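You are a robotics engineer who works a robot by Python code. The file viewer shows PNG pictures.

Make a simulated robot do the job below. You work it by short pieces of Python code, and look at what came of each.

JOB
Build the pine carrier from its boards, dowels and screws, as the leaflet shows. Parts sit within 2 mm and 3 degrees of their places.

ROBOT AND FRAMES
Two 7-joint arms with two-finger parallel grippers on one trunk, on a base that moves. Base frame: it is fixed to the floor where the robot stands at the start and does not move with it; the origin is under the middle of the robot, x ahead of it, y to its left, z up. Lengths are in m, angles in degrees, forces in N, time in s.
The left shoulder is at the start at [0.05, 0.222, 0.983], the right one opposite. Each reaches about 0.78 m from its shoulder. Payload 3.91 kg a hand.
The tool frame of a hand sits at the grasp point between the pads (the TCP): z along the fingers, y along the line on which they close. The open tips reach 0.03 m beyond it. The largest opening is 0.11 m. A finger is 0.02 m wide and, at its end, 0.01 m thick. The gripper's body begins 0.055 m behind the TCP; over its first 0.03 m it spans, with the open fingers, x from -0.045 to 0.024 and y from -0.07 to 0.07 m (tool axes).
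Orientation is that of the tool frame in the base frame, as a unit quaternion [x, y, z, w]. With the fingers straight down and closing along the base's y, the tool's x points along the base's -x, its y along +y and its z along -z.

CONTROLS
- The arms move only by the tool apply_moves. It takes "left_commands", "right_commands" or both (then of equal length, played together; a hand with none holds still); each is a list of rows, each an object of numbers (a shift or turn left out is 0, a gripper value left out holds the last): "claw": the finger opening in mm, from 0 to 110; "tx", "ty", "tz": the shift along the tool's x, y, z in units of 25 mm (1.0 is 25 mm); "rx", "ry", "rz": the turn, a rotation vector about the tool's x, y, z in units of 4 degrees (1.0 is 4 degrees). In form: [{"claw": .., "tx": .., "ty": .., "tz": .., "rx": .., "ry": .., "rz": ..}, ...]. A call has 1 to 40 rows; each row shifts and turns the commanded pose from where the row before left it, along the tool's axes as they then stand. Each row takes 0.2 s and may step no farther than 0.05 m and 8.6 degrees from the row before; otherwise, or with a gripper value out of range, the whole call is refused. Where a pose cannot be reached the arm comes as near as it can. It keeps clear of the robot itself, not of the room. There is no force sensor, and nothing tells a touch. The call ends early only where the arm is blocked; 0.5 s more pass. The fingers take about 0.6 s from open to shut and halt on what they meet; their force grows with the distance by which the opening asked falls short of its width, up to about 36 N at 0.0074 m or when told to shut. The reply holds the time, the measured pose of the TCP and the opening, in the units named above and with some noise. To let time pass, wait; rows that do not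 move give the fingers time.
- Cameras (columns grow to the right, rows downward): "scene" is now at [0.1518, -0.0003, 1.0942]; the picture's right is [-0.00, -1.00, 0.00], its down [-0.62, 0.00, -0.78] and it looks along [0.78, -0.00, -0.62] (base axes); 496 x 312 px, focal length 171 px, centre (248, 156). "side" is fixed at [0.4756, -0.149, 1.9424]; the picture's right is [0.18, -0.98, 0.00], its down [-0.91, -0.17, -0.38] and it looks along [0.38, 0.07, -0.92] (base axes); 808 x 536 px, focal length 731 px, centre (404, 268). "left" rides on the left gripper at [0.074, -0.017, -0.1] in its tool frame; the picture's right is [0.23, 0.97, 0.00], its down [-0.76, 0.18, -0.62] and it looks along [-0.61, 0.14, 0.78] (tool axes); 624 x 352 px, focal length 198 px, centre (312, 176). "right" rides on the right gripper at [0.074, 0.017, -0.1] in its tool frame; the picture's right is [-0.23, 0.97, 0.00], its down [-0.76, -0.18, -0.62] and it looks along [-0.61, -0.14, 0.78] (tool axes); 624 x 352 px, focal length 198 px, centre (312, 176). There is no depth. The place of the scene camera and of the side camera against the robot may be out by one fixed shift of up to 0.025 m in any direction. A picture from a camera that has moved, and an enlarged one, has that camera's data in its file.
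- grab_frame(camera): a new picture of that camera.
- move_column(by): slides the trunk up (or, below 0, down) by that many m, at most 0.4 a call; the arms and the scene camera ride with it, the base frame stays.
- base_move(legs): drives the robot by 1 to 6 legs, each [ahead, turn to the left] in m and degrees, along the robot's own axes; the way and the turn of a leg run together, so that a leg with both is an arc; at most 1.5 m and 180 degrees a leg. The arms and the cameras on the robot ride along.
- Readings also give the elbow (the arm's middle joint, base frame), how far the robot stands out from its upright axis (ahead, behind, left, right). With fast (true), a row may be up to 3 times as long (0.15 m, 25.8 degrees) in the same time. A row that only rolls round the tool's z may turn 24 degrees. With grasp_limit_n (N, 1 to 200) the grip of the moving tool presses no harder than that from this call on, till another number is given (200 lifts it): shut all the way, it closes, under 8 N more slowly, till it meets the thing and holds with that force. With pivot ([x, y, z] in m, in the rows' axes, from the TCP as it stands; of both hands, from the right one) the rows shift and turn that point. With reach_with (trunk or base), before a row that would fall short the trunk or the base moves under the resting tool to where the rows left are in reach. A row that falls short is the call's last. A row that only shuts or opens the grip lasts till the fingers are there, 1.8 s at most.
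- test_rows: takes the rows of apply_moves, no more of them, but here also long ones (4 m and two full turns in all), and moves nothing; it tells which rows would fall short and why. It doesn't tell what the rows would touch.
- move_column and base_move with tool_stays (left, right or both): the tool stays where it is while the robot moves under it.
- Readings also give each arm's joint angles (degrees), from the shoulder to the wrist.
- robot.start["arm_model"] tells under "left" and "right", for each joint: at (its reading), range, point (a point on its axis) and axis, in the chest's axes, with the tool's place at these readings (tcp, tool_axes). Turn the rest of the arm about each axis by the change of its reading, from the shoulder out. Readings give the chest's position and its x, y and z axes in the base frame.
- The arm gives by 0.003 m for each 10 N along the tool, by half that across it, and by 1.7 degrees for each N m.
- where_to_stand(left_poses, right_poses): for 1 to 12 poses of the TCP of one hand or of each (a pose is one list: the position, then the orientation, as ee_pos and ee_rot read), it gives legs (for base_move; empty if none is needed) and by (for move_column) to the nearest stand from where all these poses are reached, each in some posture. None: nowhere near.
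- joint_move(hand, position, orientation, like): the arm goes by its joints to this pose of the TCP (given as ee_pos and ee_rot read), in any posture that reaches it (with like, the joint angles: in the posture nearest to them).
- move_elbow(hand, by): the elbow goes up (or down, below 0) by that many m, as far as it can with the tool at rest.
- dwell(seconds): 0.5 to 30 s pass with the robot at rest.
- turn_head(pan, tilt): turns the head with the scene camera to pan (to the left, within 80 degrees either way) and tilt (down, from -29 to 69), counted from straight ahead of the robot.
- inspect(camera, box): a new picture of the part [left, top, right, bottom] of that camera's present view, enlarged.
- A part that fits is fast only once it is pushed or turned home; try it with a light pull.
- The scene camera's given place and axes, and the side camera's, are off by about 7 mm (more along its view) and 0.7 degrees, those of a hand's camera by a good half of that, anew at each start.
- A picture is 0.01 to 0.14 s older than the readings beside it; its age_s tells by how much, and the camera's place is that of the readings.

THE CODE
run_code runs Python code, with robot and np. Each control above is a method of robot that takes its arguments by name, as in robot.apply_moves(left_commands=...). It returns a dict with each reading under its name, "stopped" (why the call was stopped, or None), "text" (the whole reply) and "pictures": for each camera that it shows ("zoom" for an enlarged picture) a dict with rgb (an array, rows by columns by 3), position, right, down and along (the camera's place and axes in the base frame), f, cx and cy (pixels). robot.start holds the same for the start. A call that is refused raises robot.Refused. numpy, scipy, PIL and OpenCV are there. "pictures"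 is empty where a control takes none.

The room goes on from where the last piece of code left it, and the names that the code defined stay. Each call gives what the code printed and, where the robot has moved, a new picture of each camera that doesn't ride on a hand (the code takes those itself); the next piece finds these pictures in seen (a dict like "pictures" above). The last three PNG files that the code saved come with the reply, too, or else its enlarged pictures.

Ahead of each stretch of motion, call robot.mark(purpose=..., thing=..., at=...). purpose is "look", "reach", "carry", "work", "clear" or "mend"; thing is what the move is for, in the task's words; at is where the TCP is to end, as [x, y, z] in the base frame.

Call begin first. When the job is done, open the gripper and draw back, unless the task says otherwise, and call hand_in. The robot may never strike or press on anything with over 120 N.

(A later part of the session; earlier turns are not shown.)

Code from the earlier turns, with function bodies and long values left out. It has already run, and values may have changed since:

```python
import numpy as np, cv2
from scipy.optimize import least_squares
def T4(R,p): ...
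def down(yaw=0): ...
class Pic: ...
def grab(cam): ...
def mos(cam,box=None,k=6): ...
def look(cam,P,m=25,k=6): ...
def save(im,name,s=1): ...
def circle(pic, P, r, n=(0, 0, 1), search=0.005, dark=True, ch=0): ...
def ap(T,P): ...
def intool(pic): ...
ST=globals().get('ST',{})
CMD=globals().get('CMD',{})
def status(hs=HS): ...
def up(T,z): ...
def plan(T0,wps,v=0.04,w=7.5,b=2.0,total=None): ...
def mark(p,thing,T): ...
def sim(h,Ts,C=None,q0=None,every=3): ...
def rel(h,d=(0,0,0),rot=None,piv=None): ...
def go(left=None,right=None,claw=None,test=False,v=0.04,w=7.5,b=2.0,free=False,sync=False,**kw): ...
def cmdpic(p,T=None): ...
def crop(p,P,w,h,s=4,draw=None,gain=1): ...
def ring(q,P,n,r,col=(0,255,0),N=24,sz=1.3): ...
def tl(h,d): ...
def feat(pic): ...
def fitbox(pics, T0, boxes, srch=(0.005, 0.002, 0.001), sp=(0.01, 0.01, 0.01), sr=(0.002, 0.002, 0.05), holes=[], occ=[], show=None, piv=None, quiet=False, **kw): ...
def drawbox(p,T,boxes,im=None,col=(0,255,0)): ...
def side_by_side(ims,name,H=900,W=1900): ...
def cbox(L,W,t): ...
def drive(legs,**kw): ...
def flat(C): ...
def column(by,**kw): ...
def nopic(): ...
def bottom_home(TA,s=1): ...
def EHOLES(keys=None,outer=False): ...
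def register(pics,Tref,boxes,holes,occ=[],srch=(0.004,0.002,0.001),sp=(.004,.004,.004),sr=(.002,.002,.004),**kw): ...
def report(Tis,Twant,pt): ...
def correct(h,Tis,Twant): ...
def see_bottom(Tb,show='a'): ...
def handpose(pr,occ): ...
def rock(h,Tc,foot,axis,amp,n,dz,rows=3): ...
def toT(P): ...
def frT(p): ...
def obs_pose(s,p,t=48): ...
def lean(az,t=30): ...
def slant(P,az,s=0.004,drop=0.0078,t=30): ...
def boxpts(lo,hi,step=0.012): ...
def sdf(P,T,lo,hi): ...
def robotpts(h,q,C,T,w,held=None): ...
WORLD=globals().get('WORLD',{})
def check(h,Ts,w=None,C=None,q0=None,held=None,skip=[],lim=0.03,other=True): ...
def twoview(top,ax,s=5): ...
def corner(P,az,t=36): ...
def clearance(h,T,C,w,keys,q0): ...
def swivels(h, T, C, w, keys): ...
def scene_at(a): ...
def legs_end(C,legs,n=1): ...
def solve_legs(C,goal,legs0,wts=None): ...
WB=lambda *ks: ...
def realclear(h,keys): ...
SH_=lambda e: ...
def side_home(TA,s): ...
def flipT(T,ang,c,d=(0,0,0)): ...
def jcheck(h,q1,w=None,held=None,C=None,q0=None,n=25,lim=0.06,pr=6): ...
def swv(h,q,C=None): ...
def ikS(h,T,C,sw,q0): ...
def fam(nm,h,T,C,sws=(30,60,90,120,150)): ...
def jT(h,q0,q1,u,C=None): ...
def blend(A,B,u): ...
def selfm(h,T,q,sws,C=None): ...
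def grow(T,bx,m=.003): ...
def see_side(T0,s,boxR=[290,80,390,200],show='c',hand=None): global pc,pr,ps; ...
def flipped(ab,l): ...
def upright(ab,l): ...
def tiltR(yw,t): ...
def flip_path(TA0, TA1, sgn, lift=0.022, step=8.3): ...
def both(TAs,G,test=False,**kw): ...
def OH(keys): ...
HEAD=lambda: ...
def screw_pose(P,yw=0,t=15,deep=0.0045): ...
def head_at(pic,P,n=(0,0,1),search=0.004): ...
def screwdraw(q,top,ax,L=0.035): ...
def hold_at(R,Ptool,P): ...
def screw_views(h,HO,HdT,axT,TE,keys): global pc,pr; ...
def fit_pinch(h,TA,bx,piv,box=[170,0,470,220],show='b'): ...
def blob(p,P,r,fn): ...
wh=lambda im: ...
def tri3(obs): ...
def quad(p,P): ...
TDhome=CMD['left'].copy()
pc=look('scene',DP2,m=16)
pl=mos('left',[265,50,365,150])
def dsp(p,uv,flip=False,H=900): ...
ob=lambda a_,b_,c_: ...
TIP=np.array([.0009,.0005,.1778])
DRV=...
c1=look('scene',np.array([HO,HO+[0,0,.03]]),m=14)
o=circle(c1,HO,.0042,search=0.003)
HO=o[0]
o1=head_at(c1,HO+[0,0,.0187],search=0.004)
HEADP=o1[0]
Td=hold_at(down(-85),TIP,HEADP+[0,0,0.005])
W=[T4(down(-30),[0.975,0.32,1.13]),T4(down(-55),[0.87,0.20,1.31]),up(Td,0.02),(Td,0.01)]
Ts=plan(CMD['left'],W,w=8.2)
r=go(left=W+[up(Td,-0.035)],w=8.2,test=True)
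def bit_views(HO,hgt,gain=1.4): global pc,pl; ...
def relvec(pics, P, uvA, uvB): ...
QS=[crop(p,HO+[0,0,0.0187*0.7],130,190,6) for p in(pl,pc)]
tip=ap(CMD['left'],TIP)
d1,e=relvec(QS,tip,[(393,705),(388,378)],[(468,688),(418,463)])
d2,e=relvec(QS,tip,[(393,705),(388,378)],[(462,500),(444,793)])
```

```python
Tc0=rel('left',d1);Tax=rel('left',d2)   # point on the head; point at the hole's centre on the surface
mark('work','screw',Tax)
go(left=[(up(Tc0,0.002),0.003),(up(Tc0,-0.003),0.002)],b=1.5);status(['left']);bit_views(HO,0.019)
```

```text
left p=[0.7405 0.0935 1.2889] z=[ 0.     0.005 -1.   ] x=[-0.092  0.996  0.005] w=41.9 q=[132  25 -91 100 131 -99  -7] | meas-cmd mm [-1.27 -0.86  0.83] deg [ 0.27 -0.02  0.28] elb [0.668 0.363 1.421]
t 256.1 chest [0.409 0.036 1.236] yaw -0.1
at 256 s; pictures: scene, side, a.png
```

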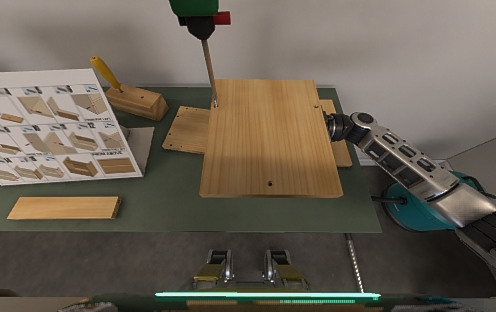

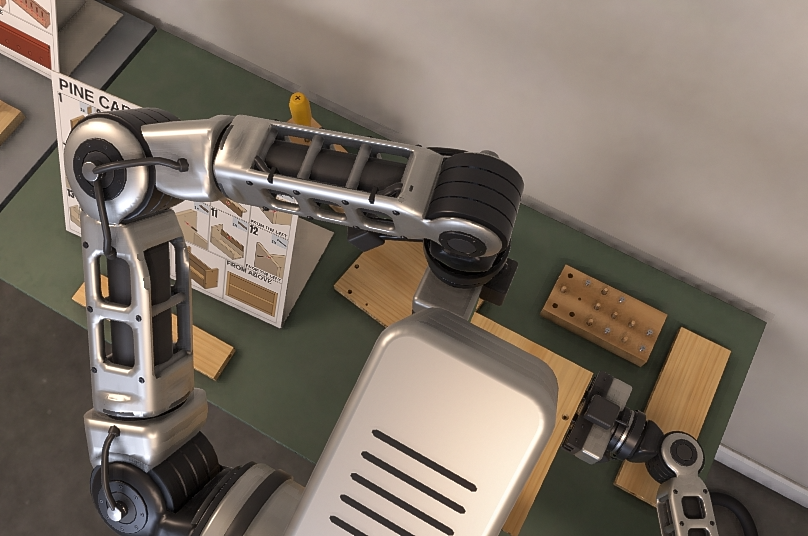

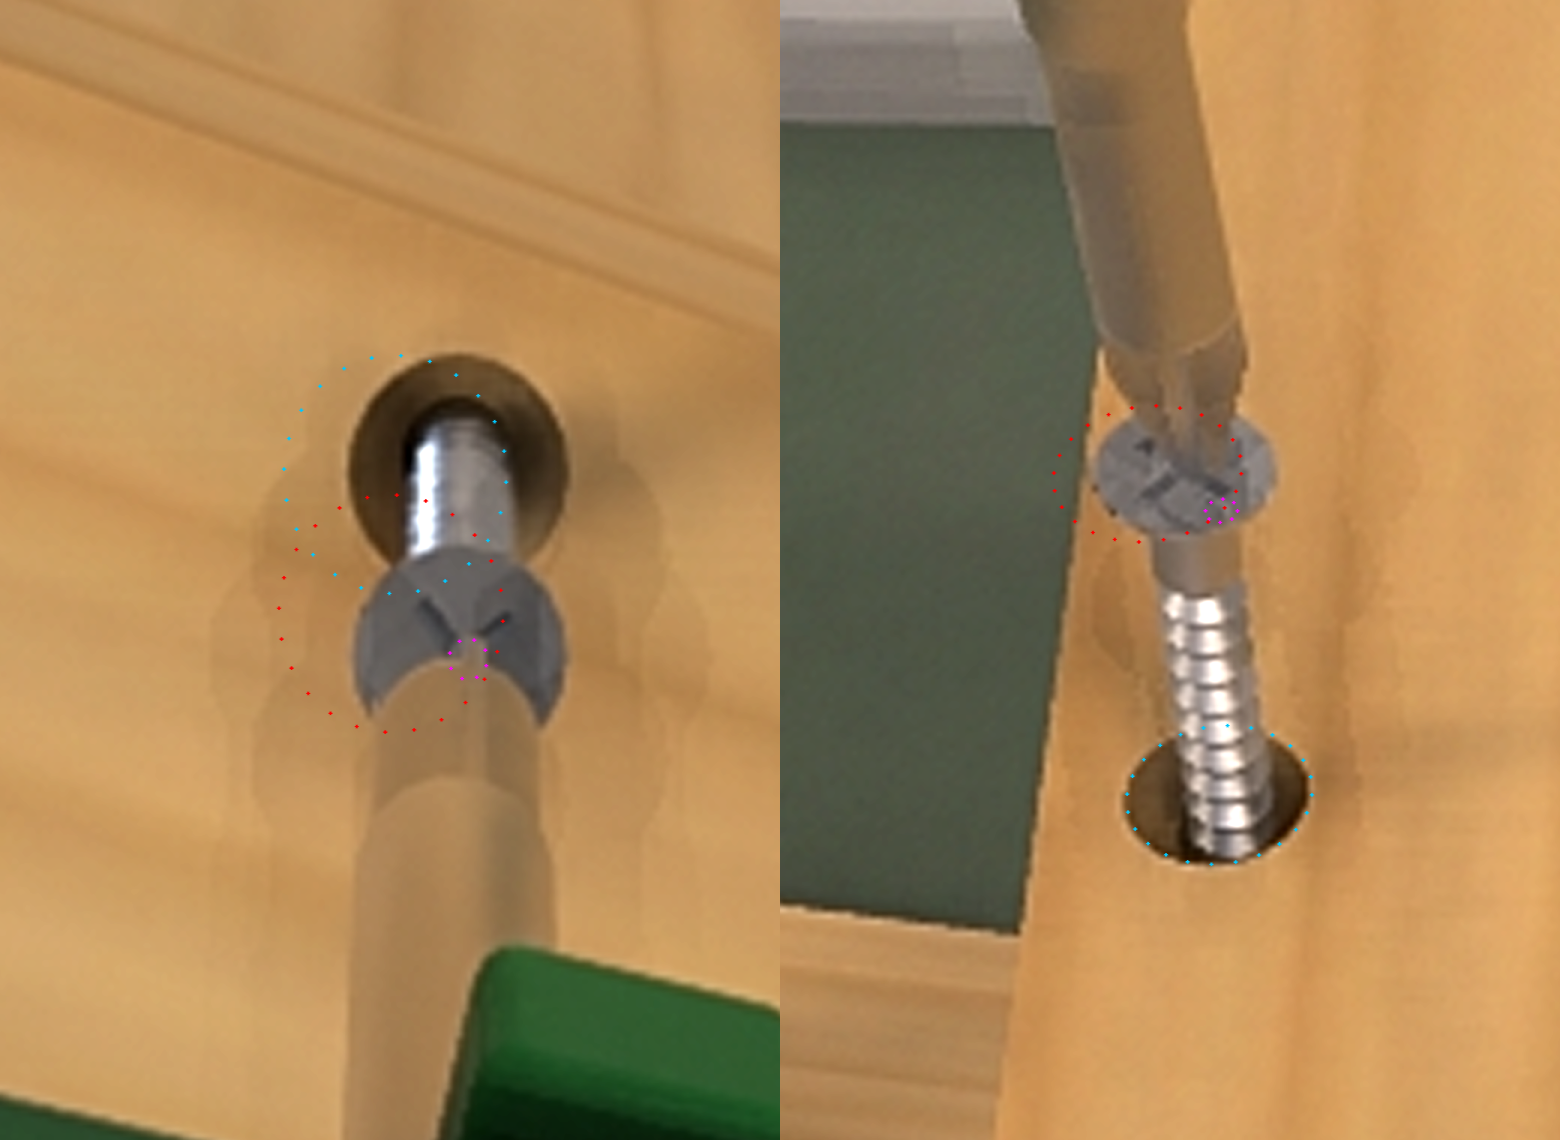

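```python
go(left=[(up(Tax,0.019-0.007),0.0015)],b=1.0);status(['left']);bit_views(HO,0.019)
print('tip above surface by readings',(ap(ST['left'],TIP)[2]-HO[2])*1e3)
```

```text
left p=[0.7383 0.0949 1.2876] z=[ 0.001  0.    -1.   ] x=[-0.093  0.996  0.   ] w=41.9 q=[132  25 -91 100 130 -99  -6] | meas-cmd mm [-2.71 -1.26  3.56] deg [ 0.02 -0.07  0.31] elb [0.668 0.369 1.422]
t 257.2 chest [0.409 0.036 1.236] yaw -0.1
tip above surface by readings 13.02492743048611
at 261 s; pictures: scene, side, a.png
```

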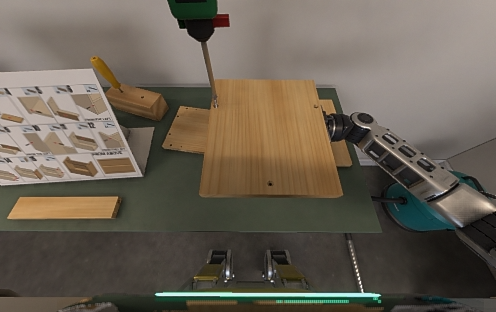

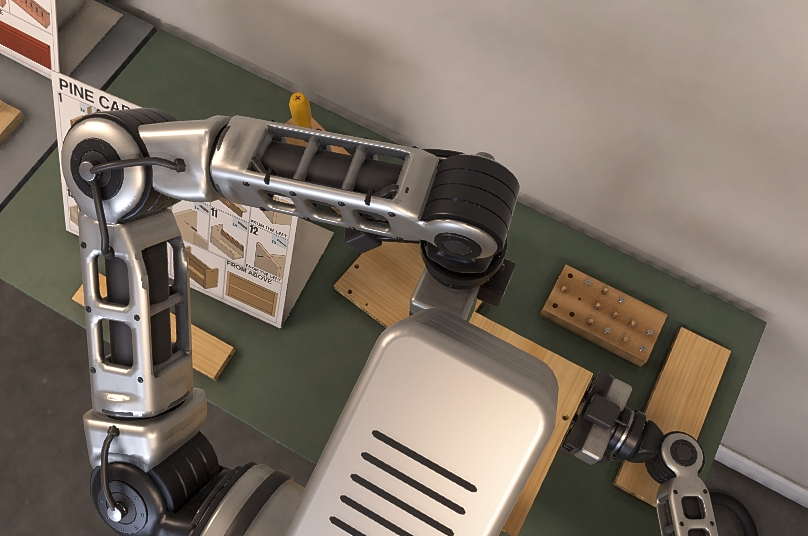

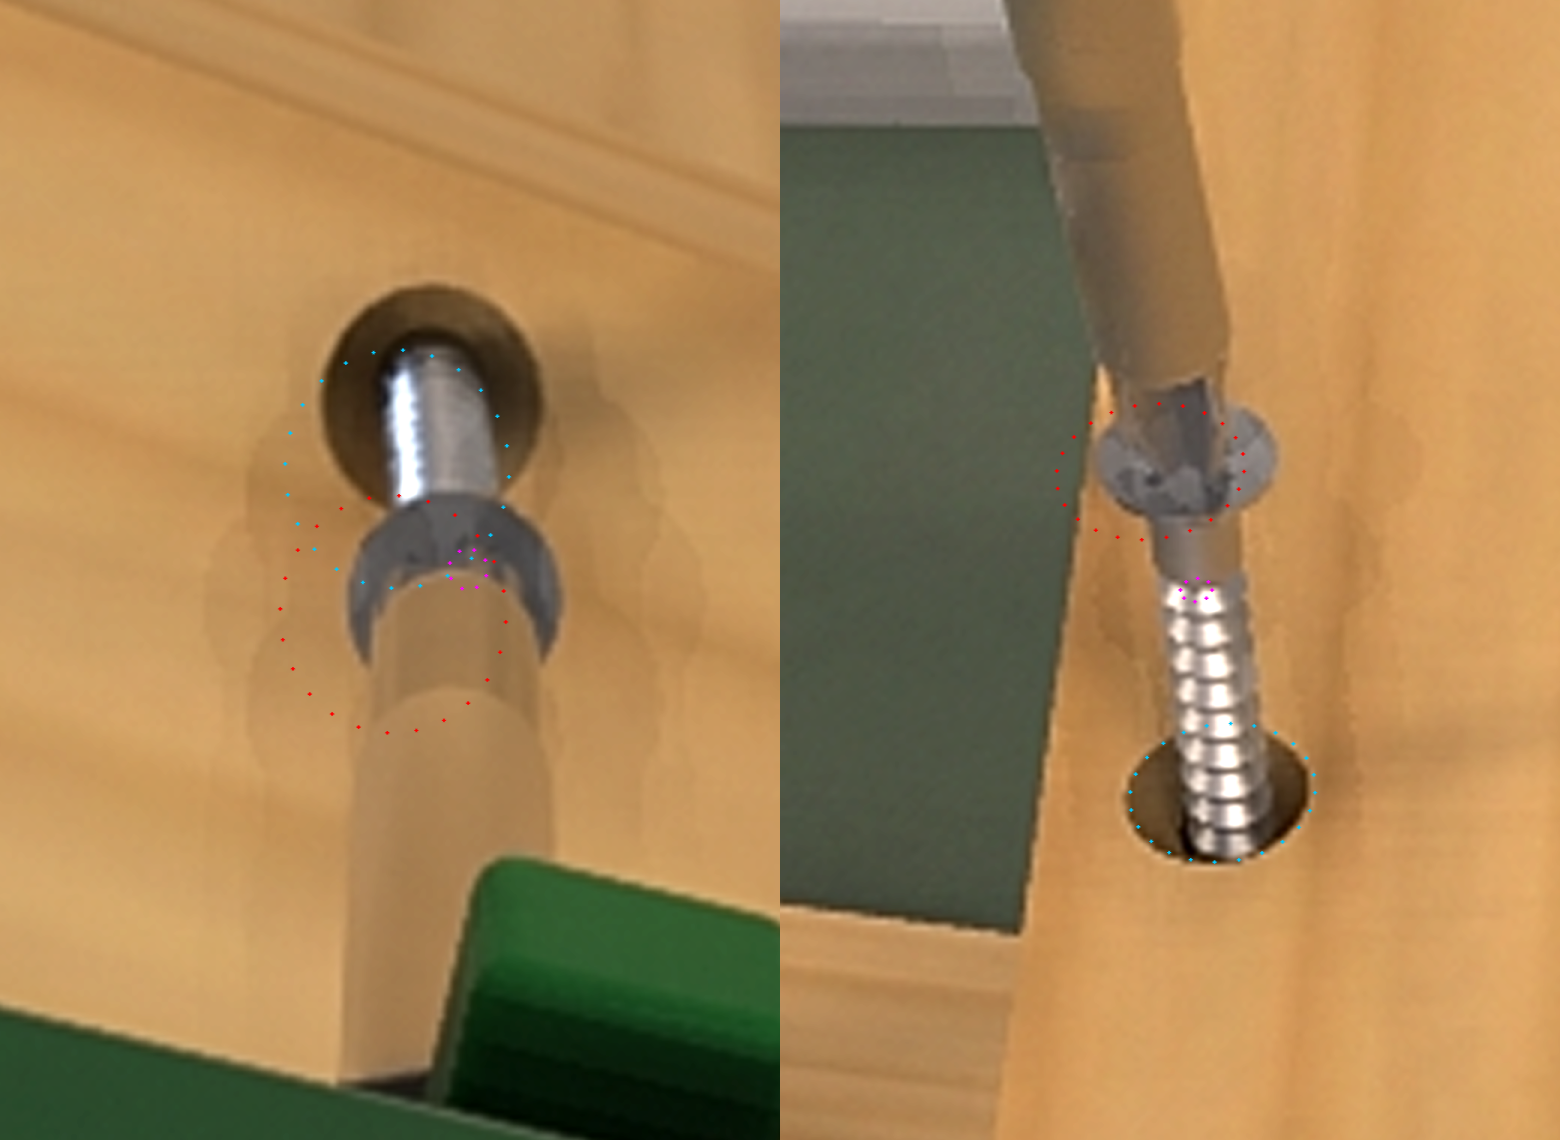

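```python
QS=[crop(p,HO+[0,0,0.019*0.7],130,190,6) for p in(pl,pc)]
d,e=relvec(QS,HO,[(432,402),(438,795)],[(455,598),(407,460)]);print('hole->head',(d*1e3).round(2),e)
u=grab('scene').p(HO+[0,0,.012]);ims=[];ts=[]
for i in range(6):
    r=robot.inspect(camera='scene',box=[u[0]-41,u[1]-26,u[0]+41,u[1]+26]);z=r['pictures']['zoom']['rgb'];ims.append(cv2.resize(z[80:230,205:295],None,fx=3.5,fy=3.5,interpolation=cv2.INTER_CUBIC));ts.append(r['text'][:0] or r.get('clock'))
print(ts,r['text'][:300]);save(np.hstack(ims),'a')
```

```text
hole->head [ 1.5  -1.51 18.36] [ 0.   0.1 -0.1  0.1]
[None, None, None, None, None, None] 6.00 times; it has an f, cx and cy of its own
at 266 s; pictures: a.png
```

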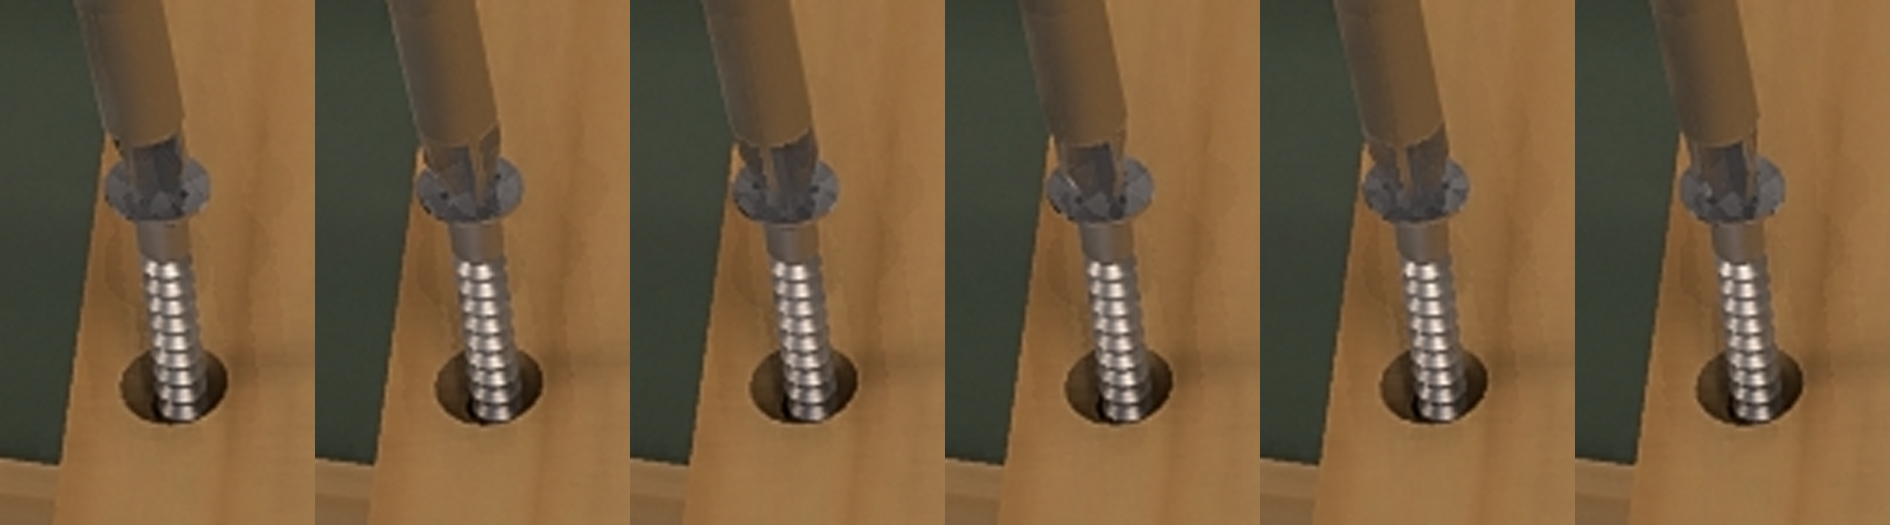

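```python
mark('work','screw',Tax)
go(left=[(rel('left',[-.0019,.0019,0]),0.0015),(rel('left',[-.0017,.0017,-.003]),0.0015)],b=1.0);status(['left'])
def quick(n=1,name='a'):
    global QL,QC
    ul=cmdpic(grab('left')).p(HO+[0,0,.012]);uc=grab('scene').p(HO+[0,0,.012])
    QL=Pic('left',robot.inspect(camera='left',box=[ul[0]-52,ul[1]-29,ul[0]+52,ul[1]+29])['pictures']['zoom']);cmdpic(QL)
    QC=Pic('scene',robot.inspect(camera='scene',box=[uc[0]-41,uc[1]-26,uc[0]+41,uc[1]+26])['pictures']['zoom'])
    global QS
    QS=[crop(p,HO+[0,0,0.012],130,190,6,gain=1.4) for p in(QL,QC)];side_by_side(QS,name,H=1140)
quick()
```

```text
left p=[0.7382 0.096  1.2847] z=[ 0.005 -0.002 -1.   ] x=[-0.096  0.995 -0.003] w=41.9 q=[132  26 -91 102 130 -98  -6] | meas-cmd mm [-1.2  -1.85  3.61] deg [-0.12 -0.3   0.49] elb [0.667 0.371 1.421]
t 267.2 chest [0.409 0.036 1.236] yaw -0.1
at 270 s; pictures: scene, side, a.png
```

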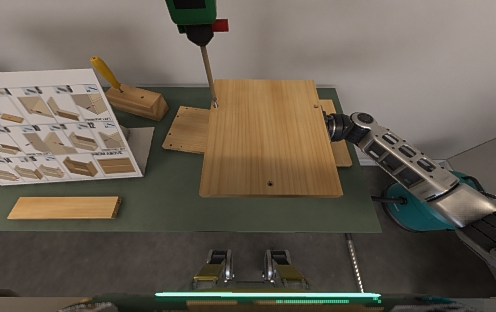

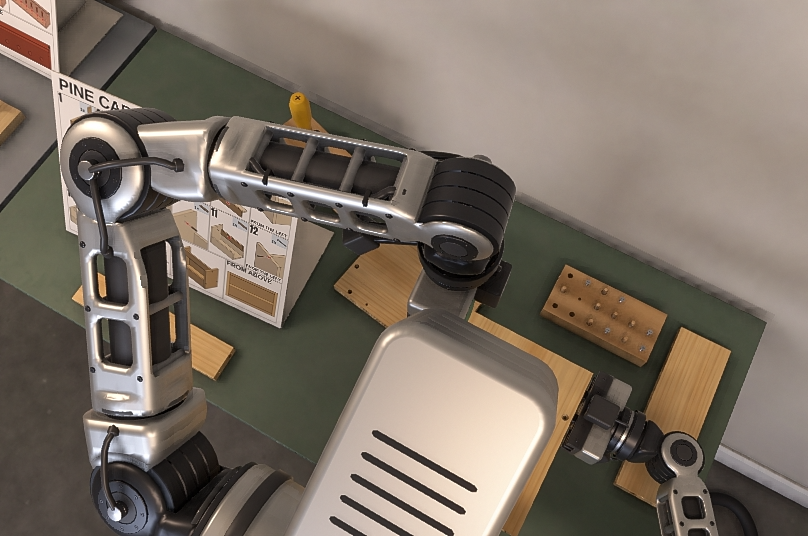

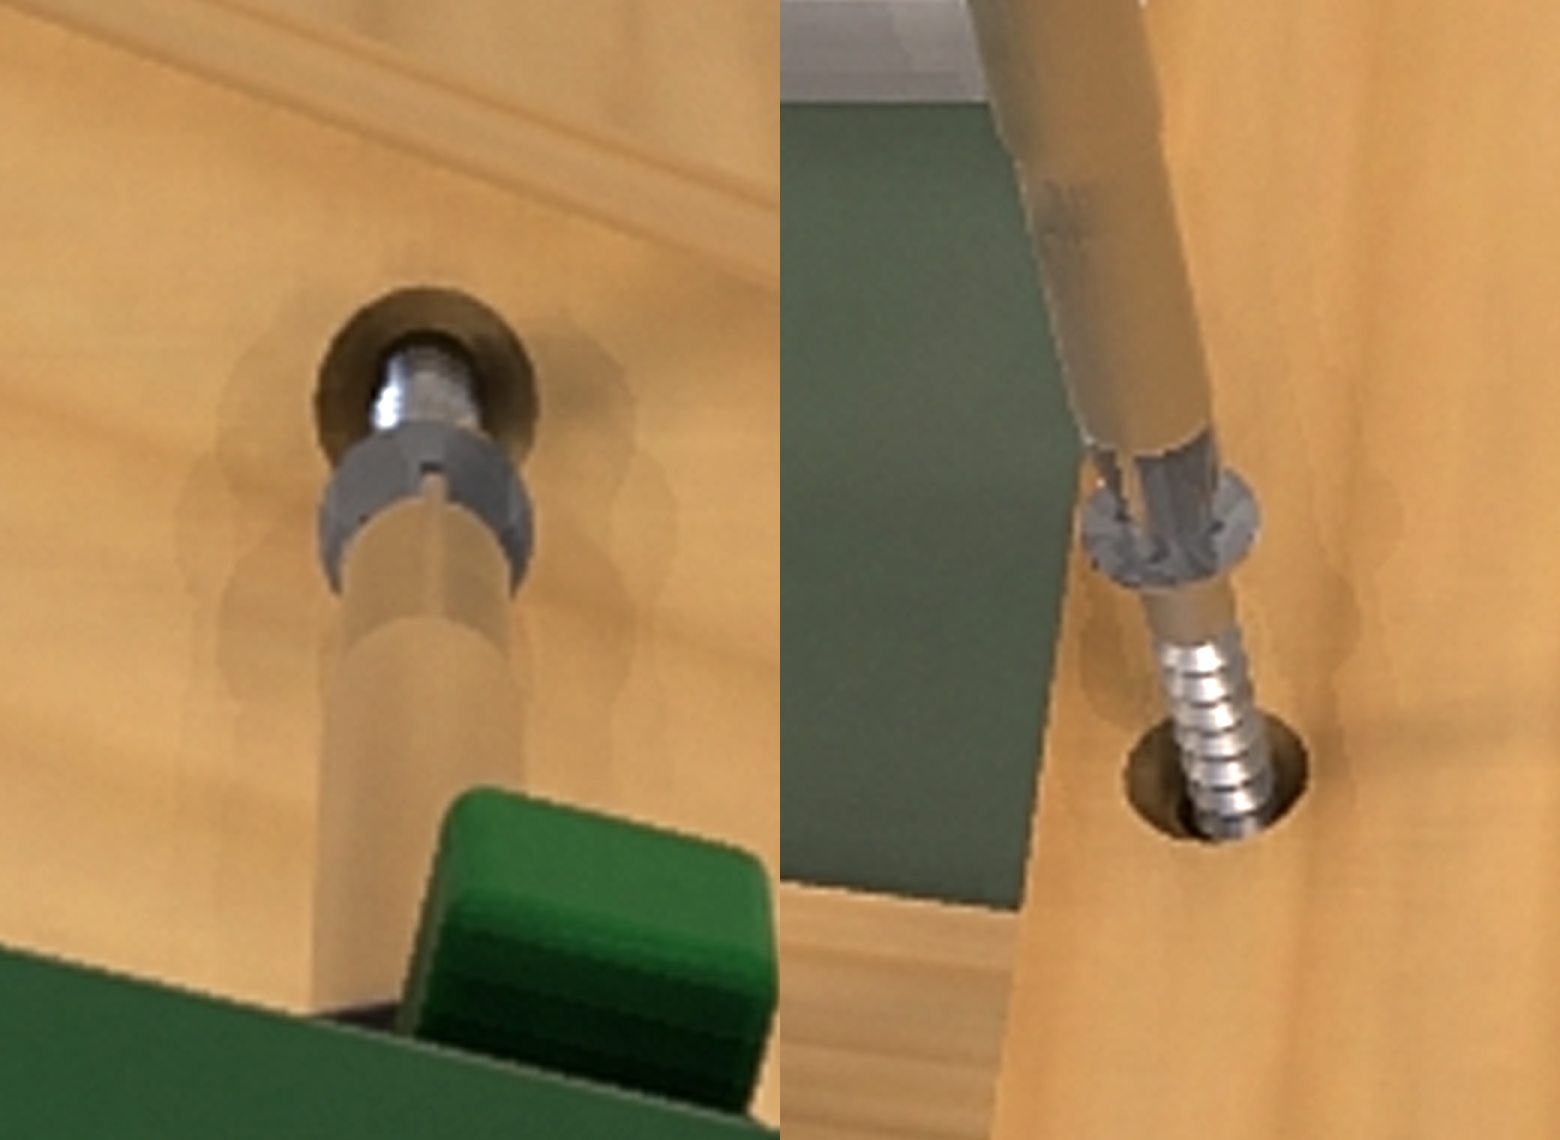

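```python
d,e=relvec(QS,HO,[(427,402),(437,775)],[(427,535),(391,527)]);print('hole->head',(d*1e3).round(2),e)
print('cmd tip rel. surface',(CMD['left'][2,3]-Tax[2,3])*1e3)
go(left=[(rel('left',[.0011,-.0011,-.002]),0.001),(rel('left',[.0011,-.0011,-.010]),0.001)],b=1.0);status();quick()
```

```text
hole->head [ 0.21 -0.49 14.76] [-0.4 -2.1  2.3 -1.5]
cmd tip rel. surface 9.000000000000119
left p=[0.7387 0.0955 1.2785] z=[ 0.004 -0.002 -1.   ] x=[-0.1    0.995 -0.002] w=41.9 q=[131  26 -91 102 130 -98  -6] | meas-cmd mm [-1.8  -1.27  7.47] deg [-0.1  -0.25  0.76] elb [0.668 0.369 1.416]
right p=[ 0.7955 -0.0397  0.964 ] z=[0.004 1.    0.001] x=[ 0.002  0.001 -1.   ] w=15.8 q=[ 17  39 -38  92 135 -60 -98] | meas-cmd mm [-1.51 -0.05 -1.08] deg [ 0.08 -0.1  -0.42] elb [ 0.544 -0.363  1.008]
t 274.4 chest [0.409 0.038 1.236] yaw -0.1
at 277 s; pictures: scene, side, a.png
```

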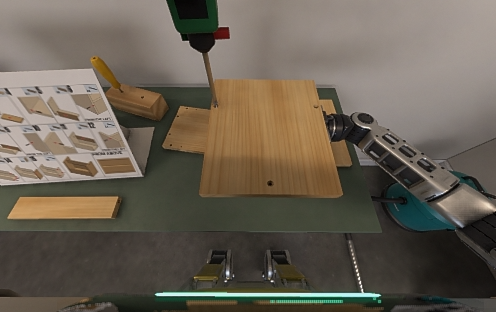

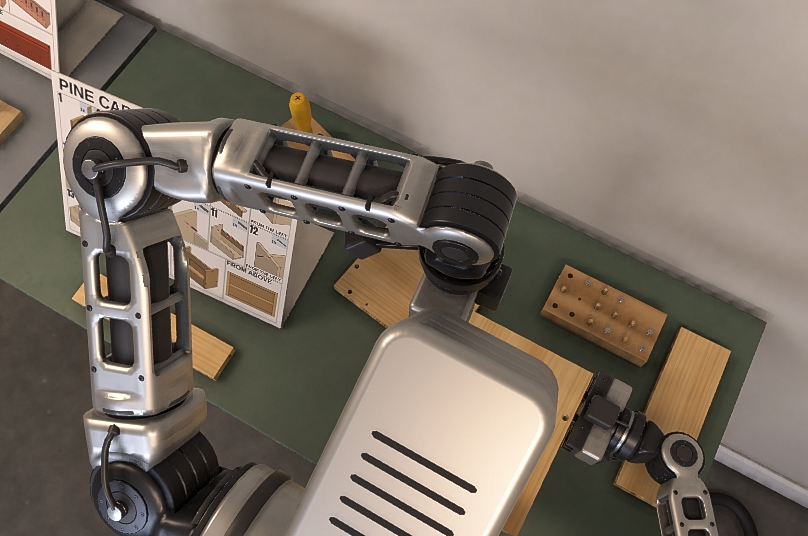

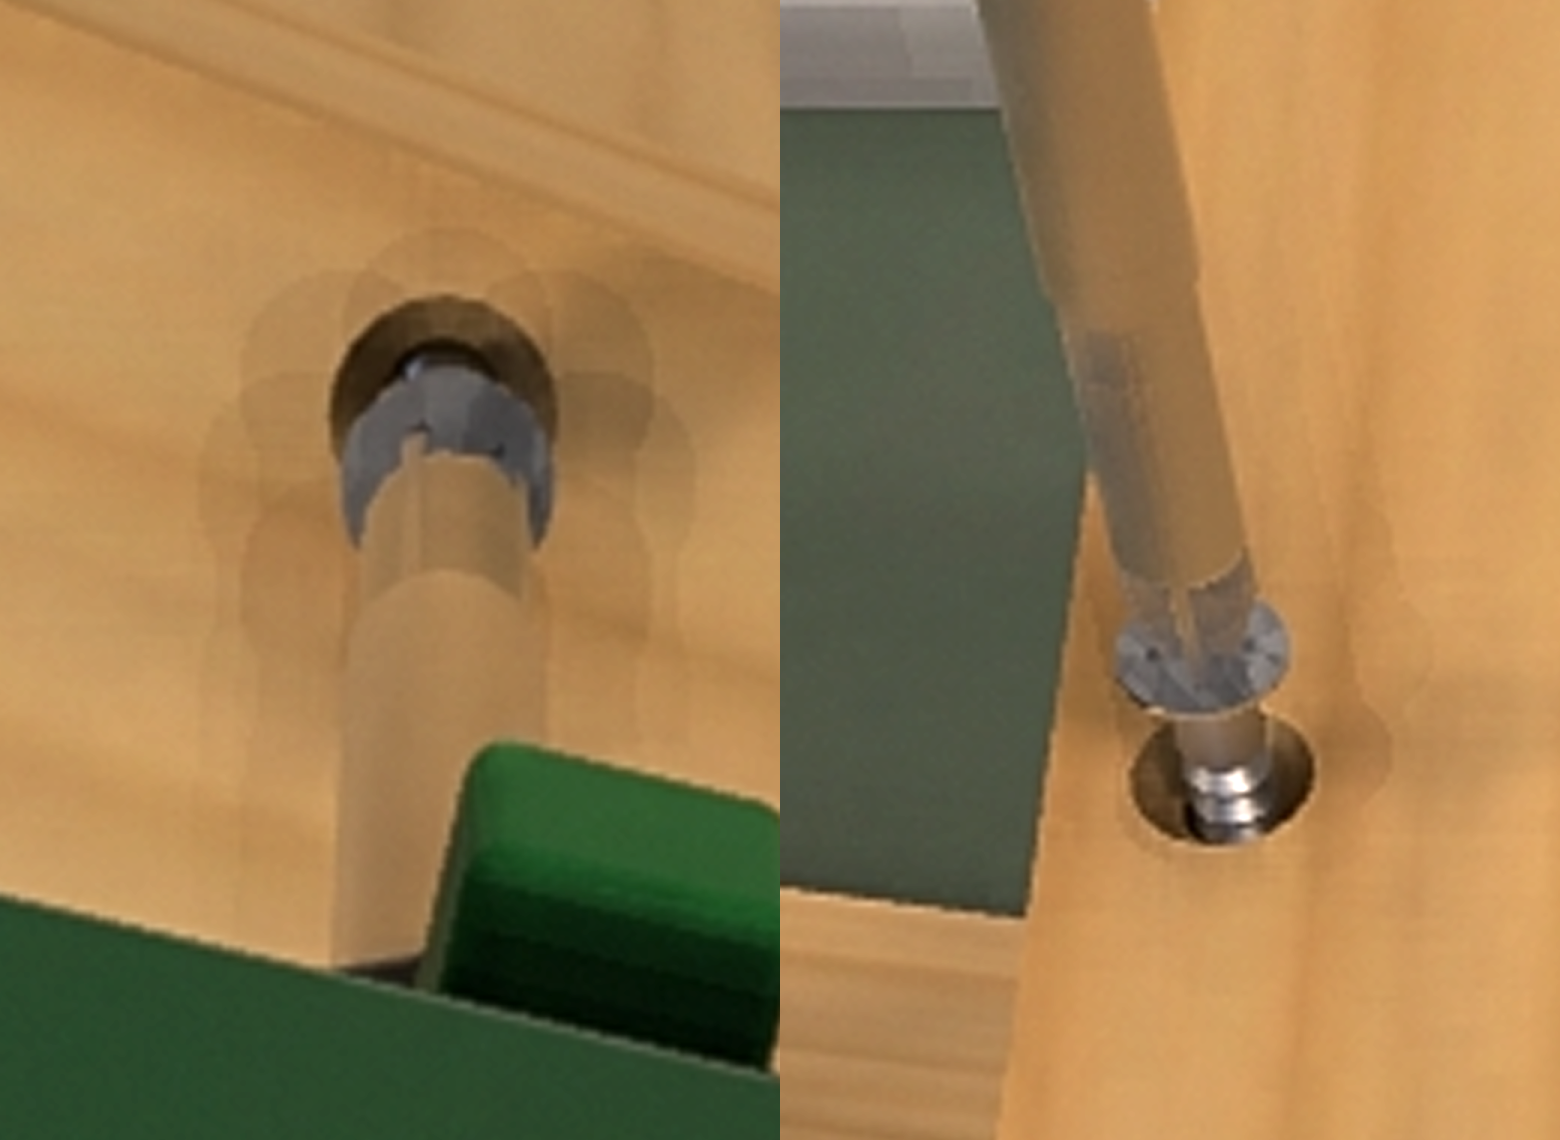

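```python
quick(name='b');o1=head_at(QC,HO+[0,0,.005],search=0.004);o=circle(QC,HO,.0042,search=.002);print((o1[0]-HO)*1e3,o1[2],(o[0]-HO)*1e3)
go(left=[(rel('left',[.0003,-.0003,-.0085]),0.00065)],b=1.0);status();quick()
```

```text
[2.1238 0.1857 5.    ] 0.6111111111111112 [-0.0968 -0.1133  0.    ]
left p=[0.7389 0.095  1.2719] z=[ 0.004  0.002 -1.   ] x=[-0.108  0.994  0.001] w=41.9 q=[131  26 -92 103 129 -97  -5] | meas-cmd mm [-1.81 -1.5   9.35] deg [ 0.1  -0.22  1.18] elb [0.668 0.369 1.416]
right p=[ 0.795  -0.04    0.9644] z=[0.005 1.    0.003] x=[ 0.003  0.003 -1.   ] w=15.8 q=[ 17  39 -38  92 135 -60 -98] | meas-cmd mm [-2.01 -0.4  -0.66] deg [ 0.17 -0.16 -0.47] elb [ 0.544 -0.362  1.01 ]
t 282.4 chest [0.407 0.037 1.236] yaw -0.1
at 285 s; pictures: scene, side, b.png, a.png
```

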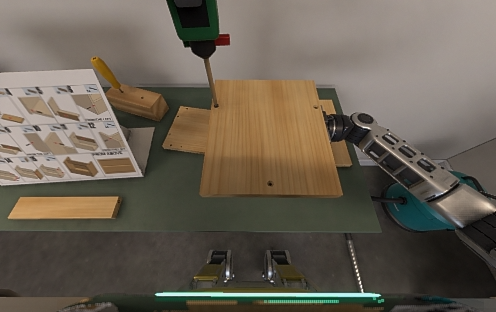

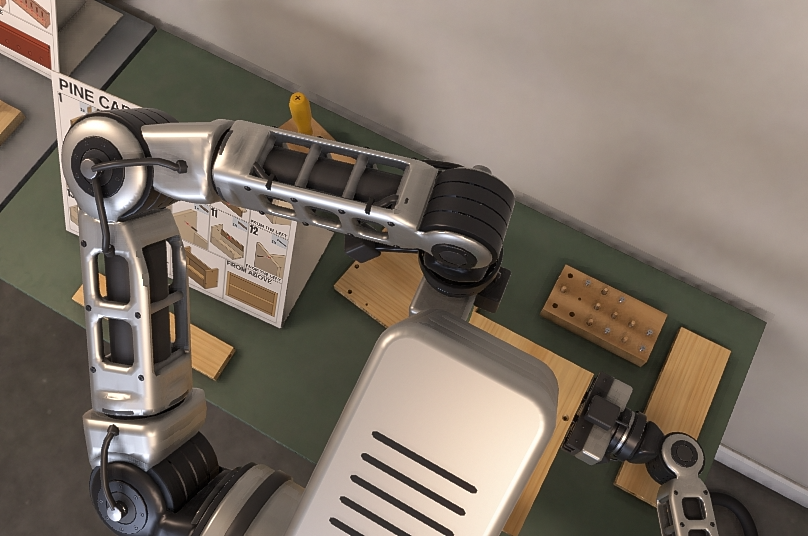

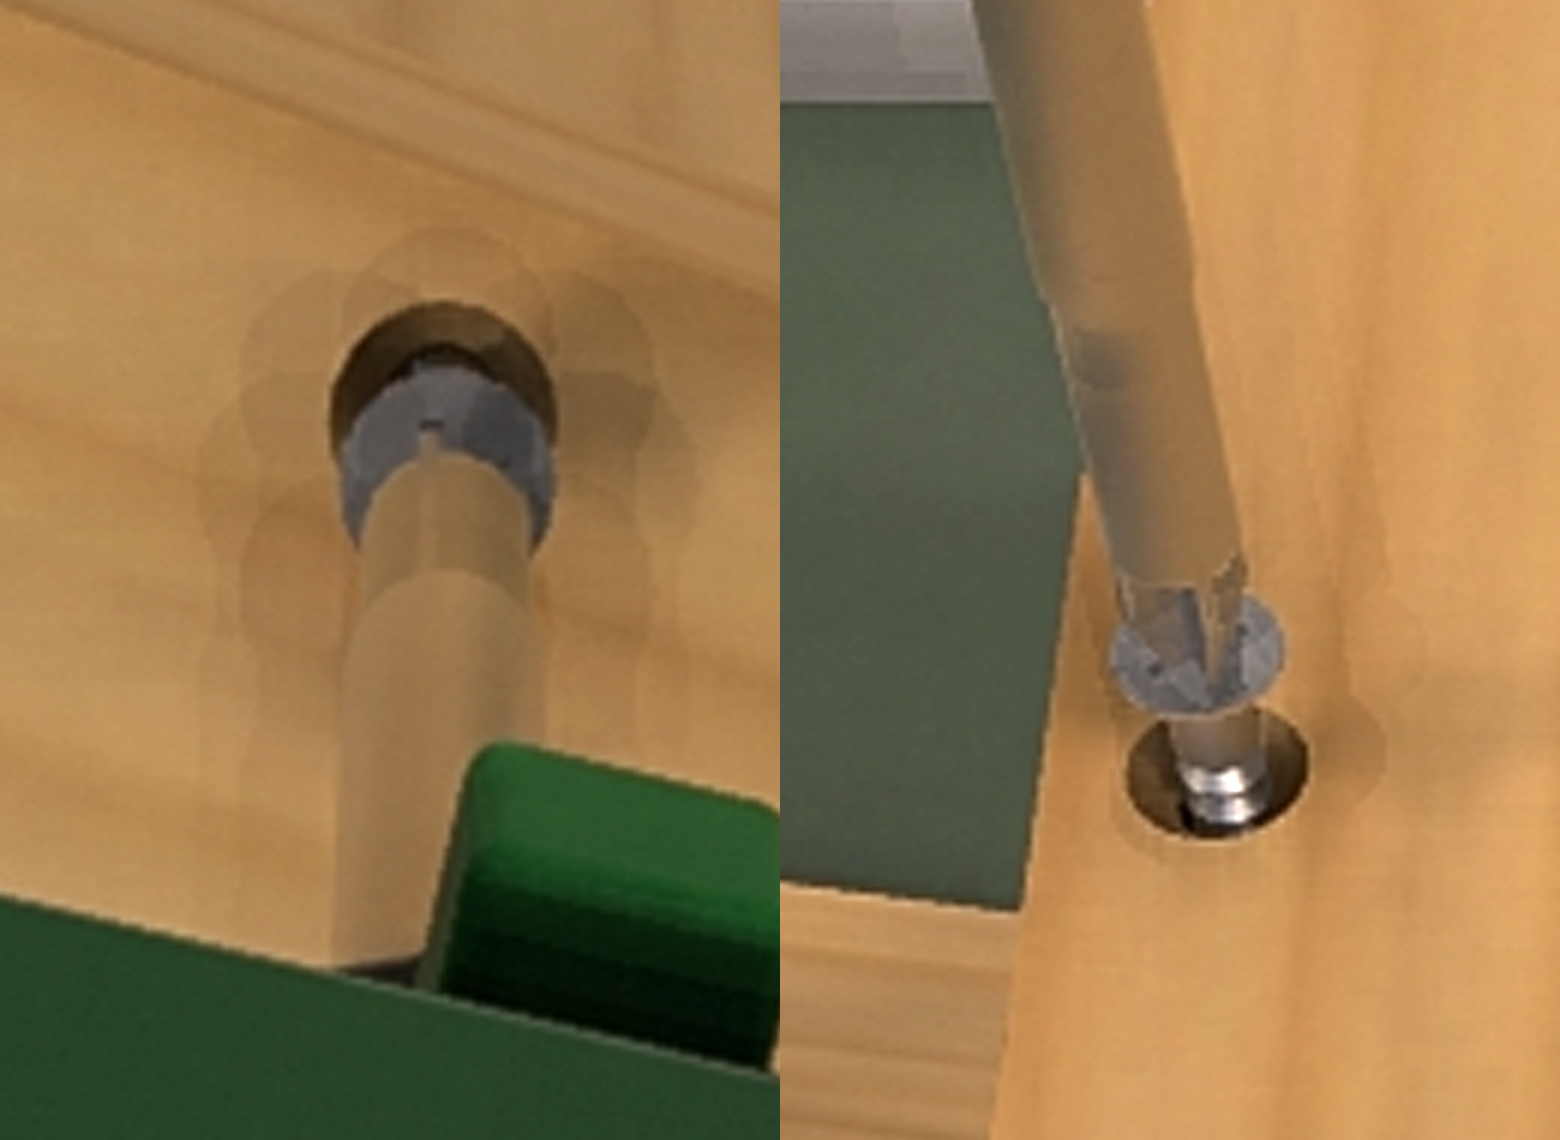

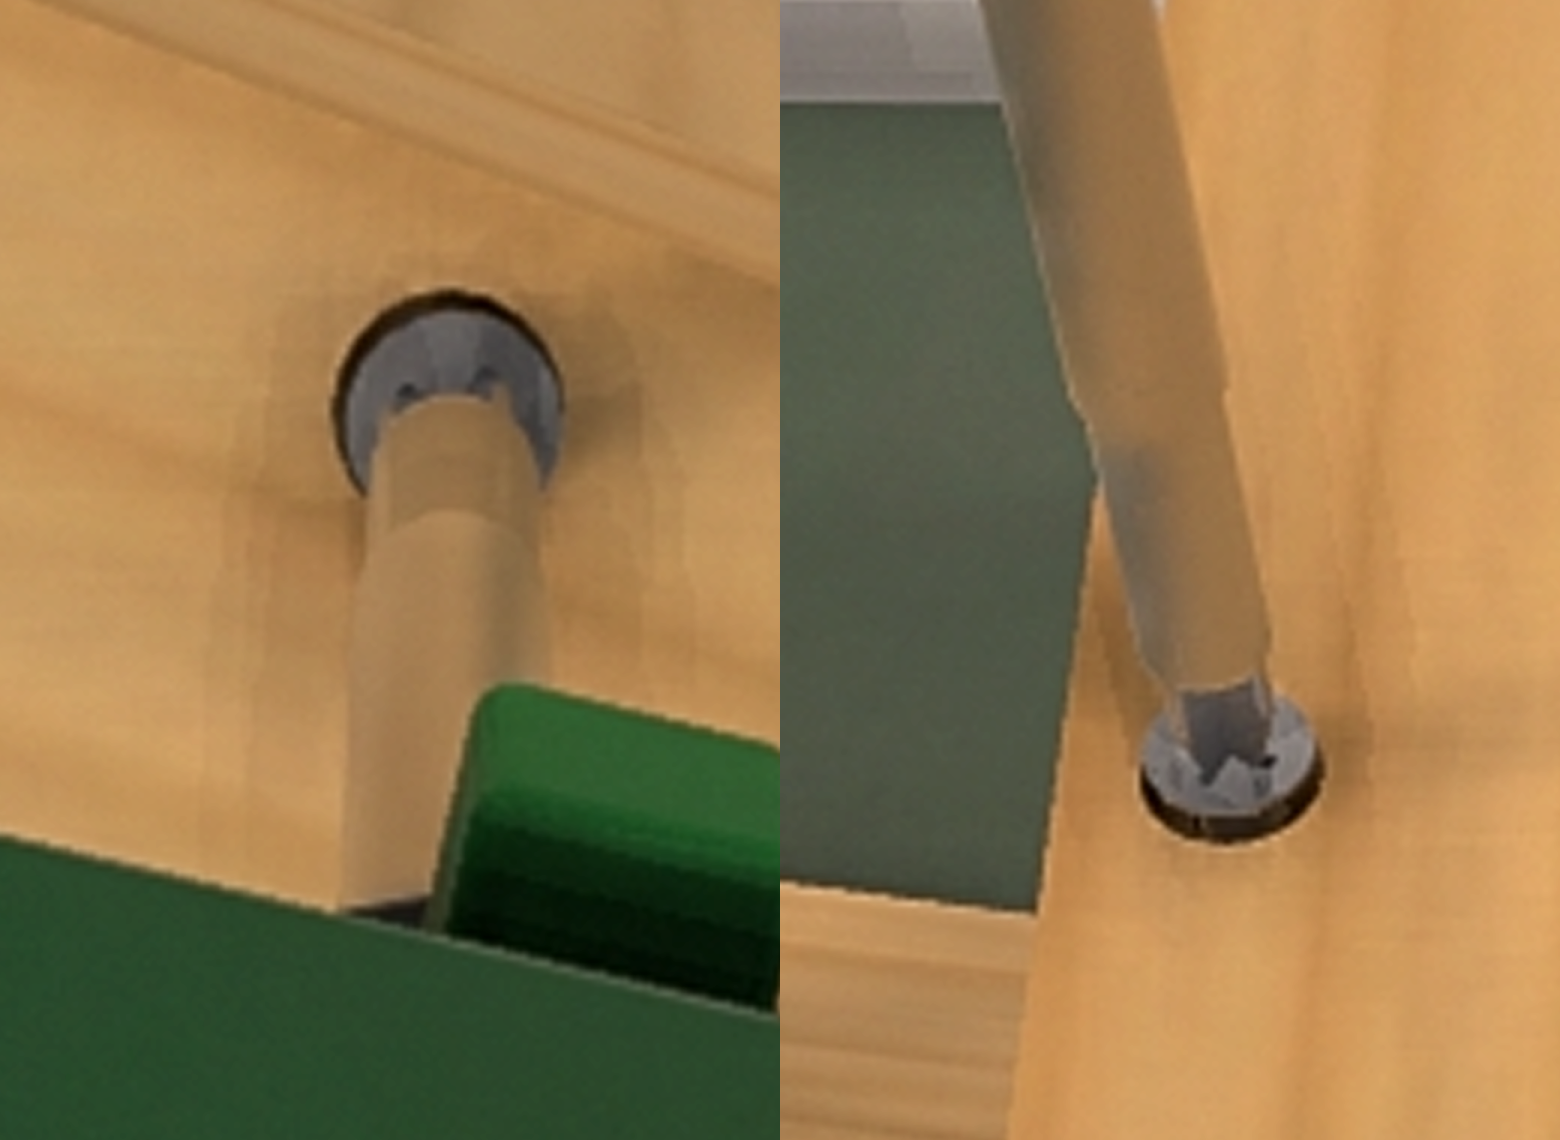

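```python
go(left=[(rel('left',[0,0,-.006]),0.002)],b=1.0);status();quick()
```

```text
left p=[0.7379 0.0956 1.2687] z=[ 0.009 -0.002 -1.   ] x=[-0.111  0.994 -0.003] w=41.9 q=[131  26 -92 104 129 -96  -4] | meas-cmd mm [-2.88 -0.91 12.16] deg [-0.11 -0.51  1.37] elb [0.67  0.372 1.414]
right p=[ 0.7951 -0.0403  0.9643] z=[0.004 1.    0.003] x=[ 0.005  0.003 -1.   ] w=15.8 q=[ 17  39 -38  92 135 -60 -98] | meas-cmd mm [-1.86 -0.67 -0.77] deg [ 0.17 -0.26 -0.45] elb [ 0.544 -0.362  1.01 ]
t 287.9 chest [0.407 0.037 1.236] yaw -0.1
at 288 s; pictures: scene, side, a.png
```

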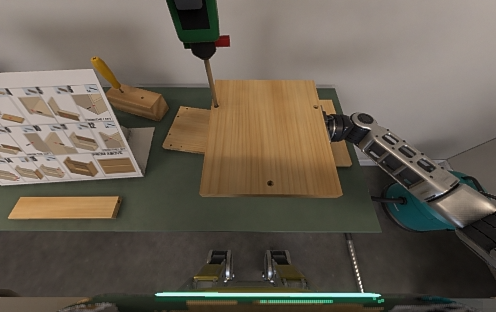

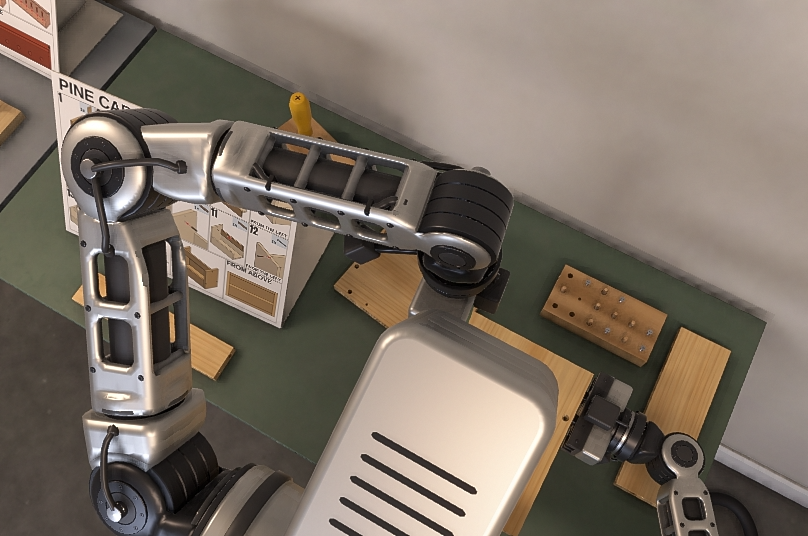

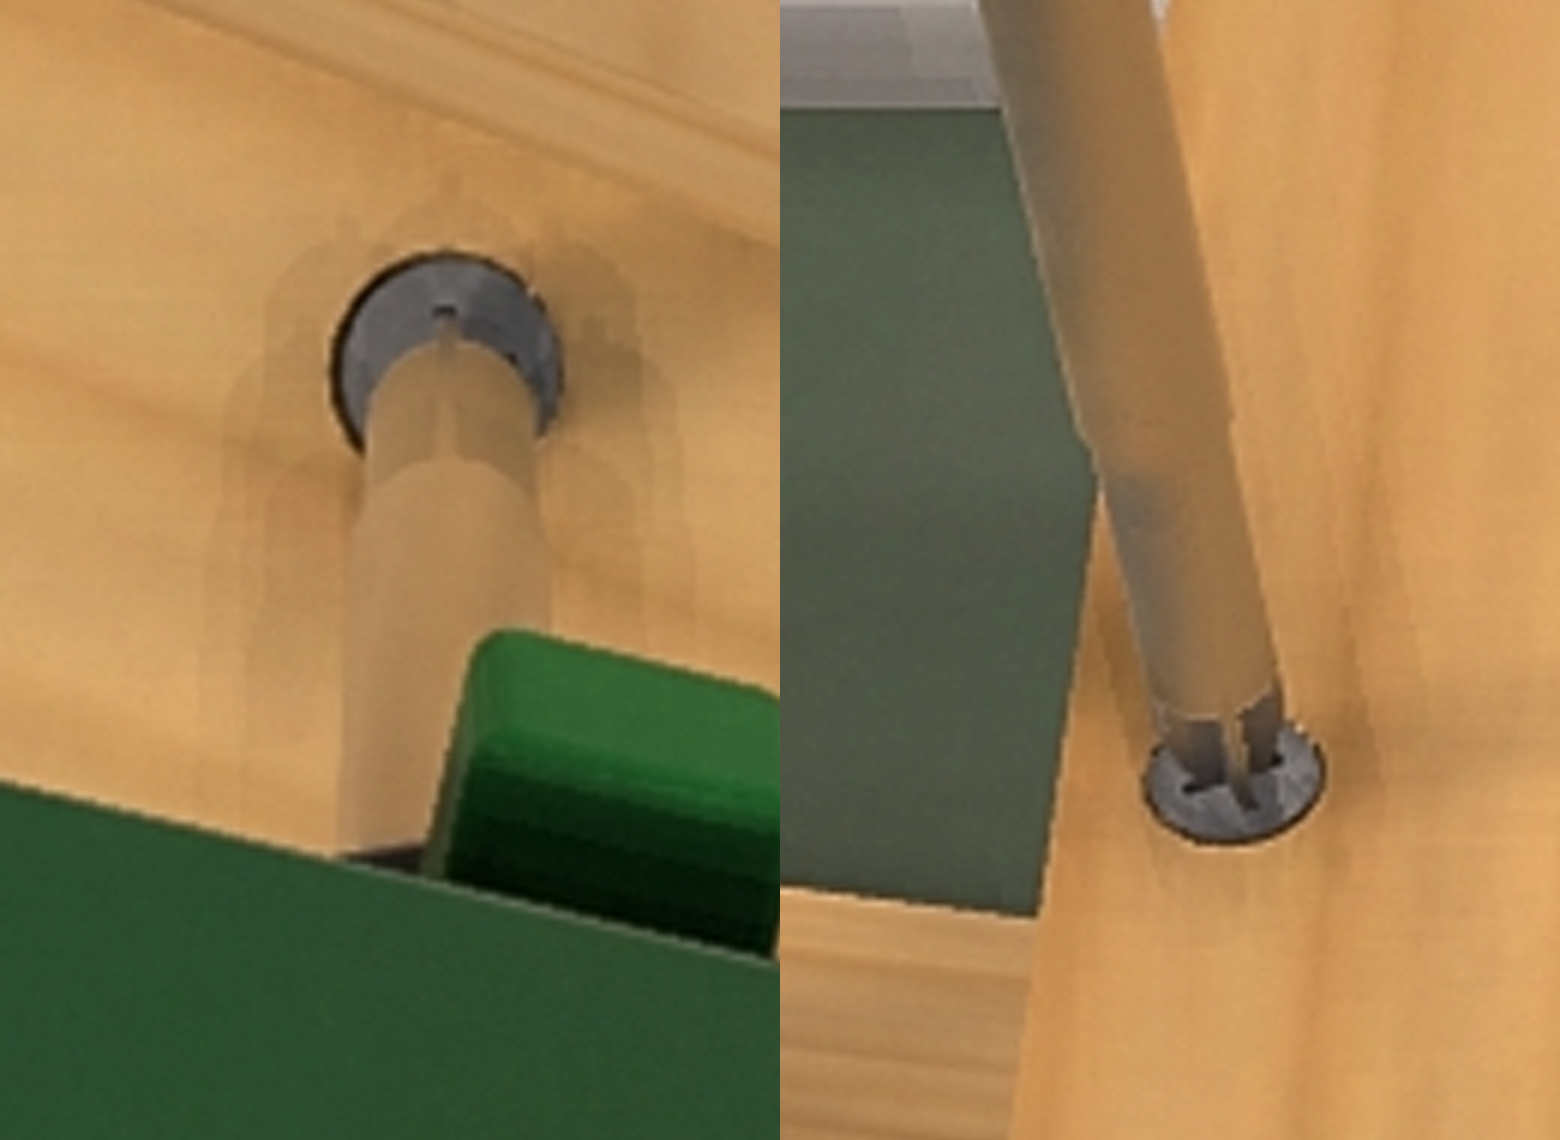

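```python
Thov=up(TDhome,0.073)
def driver_back_path():
    return [(rel('left',[0,0,0.02]),0.01),rel('left',[0,0,0.05]),T4(down(-55),[0.87,0.20,1.29]),T4(down(-28),[0.98,0.33,1.13]),up(Thov,0.02),(Thov,0.01)]
W=driver_back_path();Ts=plan(CMD['left'],W,w=8.2);check('left',Ts[3:],held=DRV,lim=0.06,skip=['drivers'])
mark('carry','screwdriver',TDhome);go(left=W,w=8.2);status()
def holder_look():
    pl=intool(mos('left',[270,55,360,125]));o=circle(pl,[.0002,.0007,.1845],.0054,n=(0,0,-1),search=.004);print('holder hole in tool',o[0].round(4),o[1:3])
    q=crop(pl,[0,0,.17],130,150,6,gain=1.5);ring(q,TIP,[0,0,1],.0007,(255,0,255),N=8)
    pr=look('right',np.array([[.997,.414,.87],[.997,.414,.9]]),m=14);return q,pr,o
q,pr,o=holder_look();c1=look('scene',np.array([HO]),m=12)
side_by_side([q,pr.rgb[::-1,::-1],c1],'a')
```

```text
left 17 rows, end q [ 90.  36. -88.  42.  88. -92. -14.] limit margin 10 err 0.000 | held-asm 23@0
left p=[0.996  0.4128 1.0537] z=[-0.003 -0.    -1.   ] x=[-0.944  0.329  0.003] w=41.9 q=[  99   36 -112   44  107  -84  -14] | meas-cmd mm [-1.82  1.82 -0.28] deg [-0.02  0.16  0.09] elb [0.71  0.424 1.27 ]
right p=[ 0.7963 -0.0402  0.9645] z=[-0.001  1.     0.002] x=[ 0.002  0.002 -1.   ] w=15.8 q=[ 17  39 -38  92 135 -60 -98] | meas-cmd mm [-0.69 -0.6  -0.57] deg [ 0.13 -0.13 -0.16] elb [ 0.542 -0.36   1.013]
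t 292.6 chest [0.409 0.037 1.238] yaw -0.1
holder hole in tool [-0.0002  0.0009  0.1845] (np.float64(0.005417551194967457), np.float64(0.8055555555555556))
at 293 s; pictures: scene, side, a.png
```

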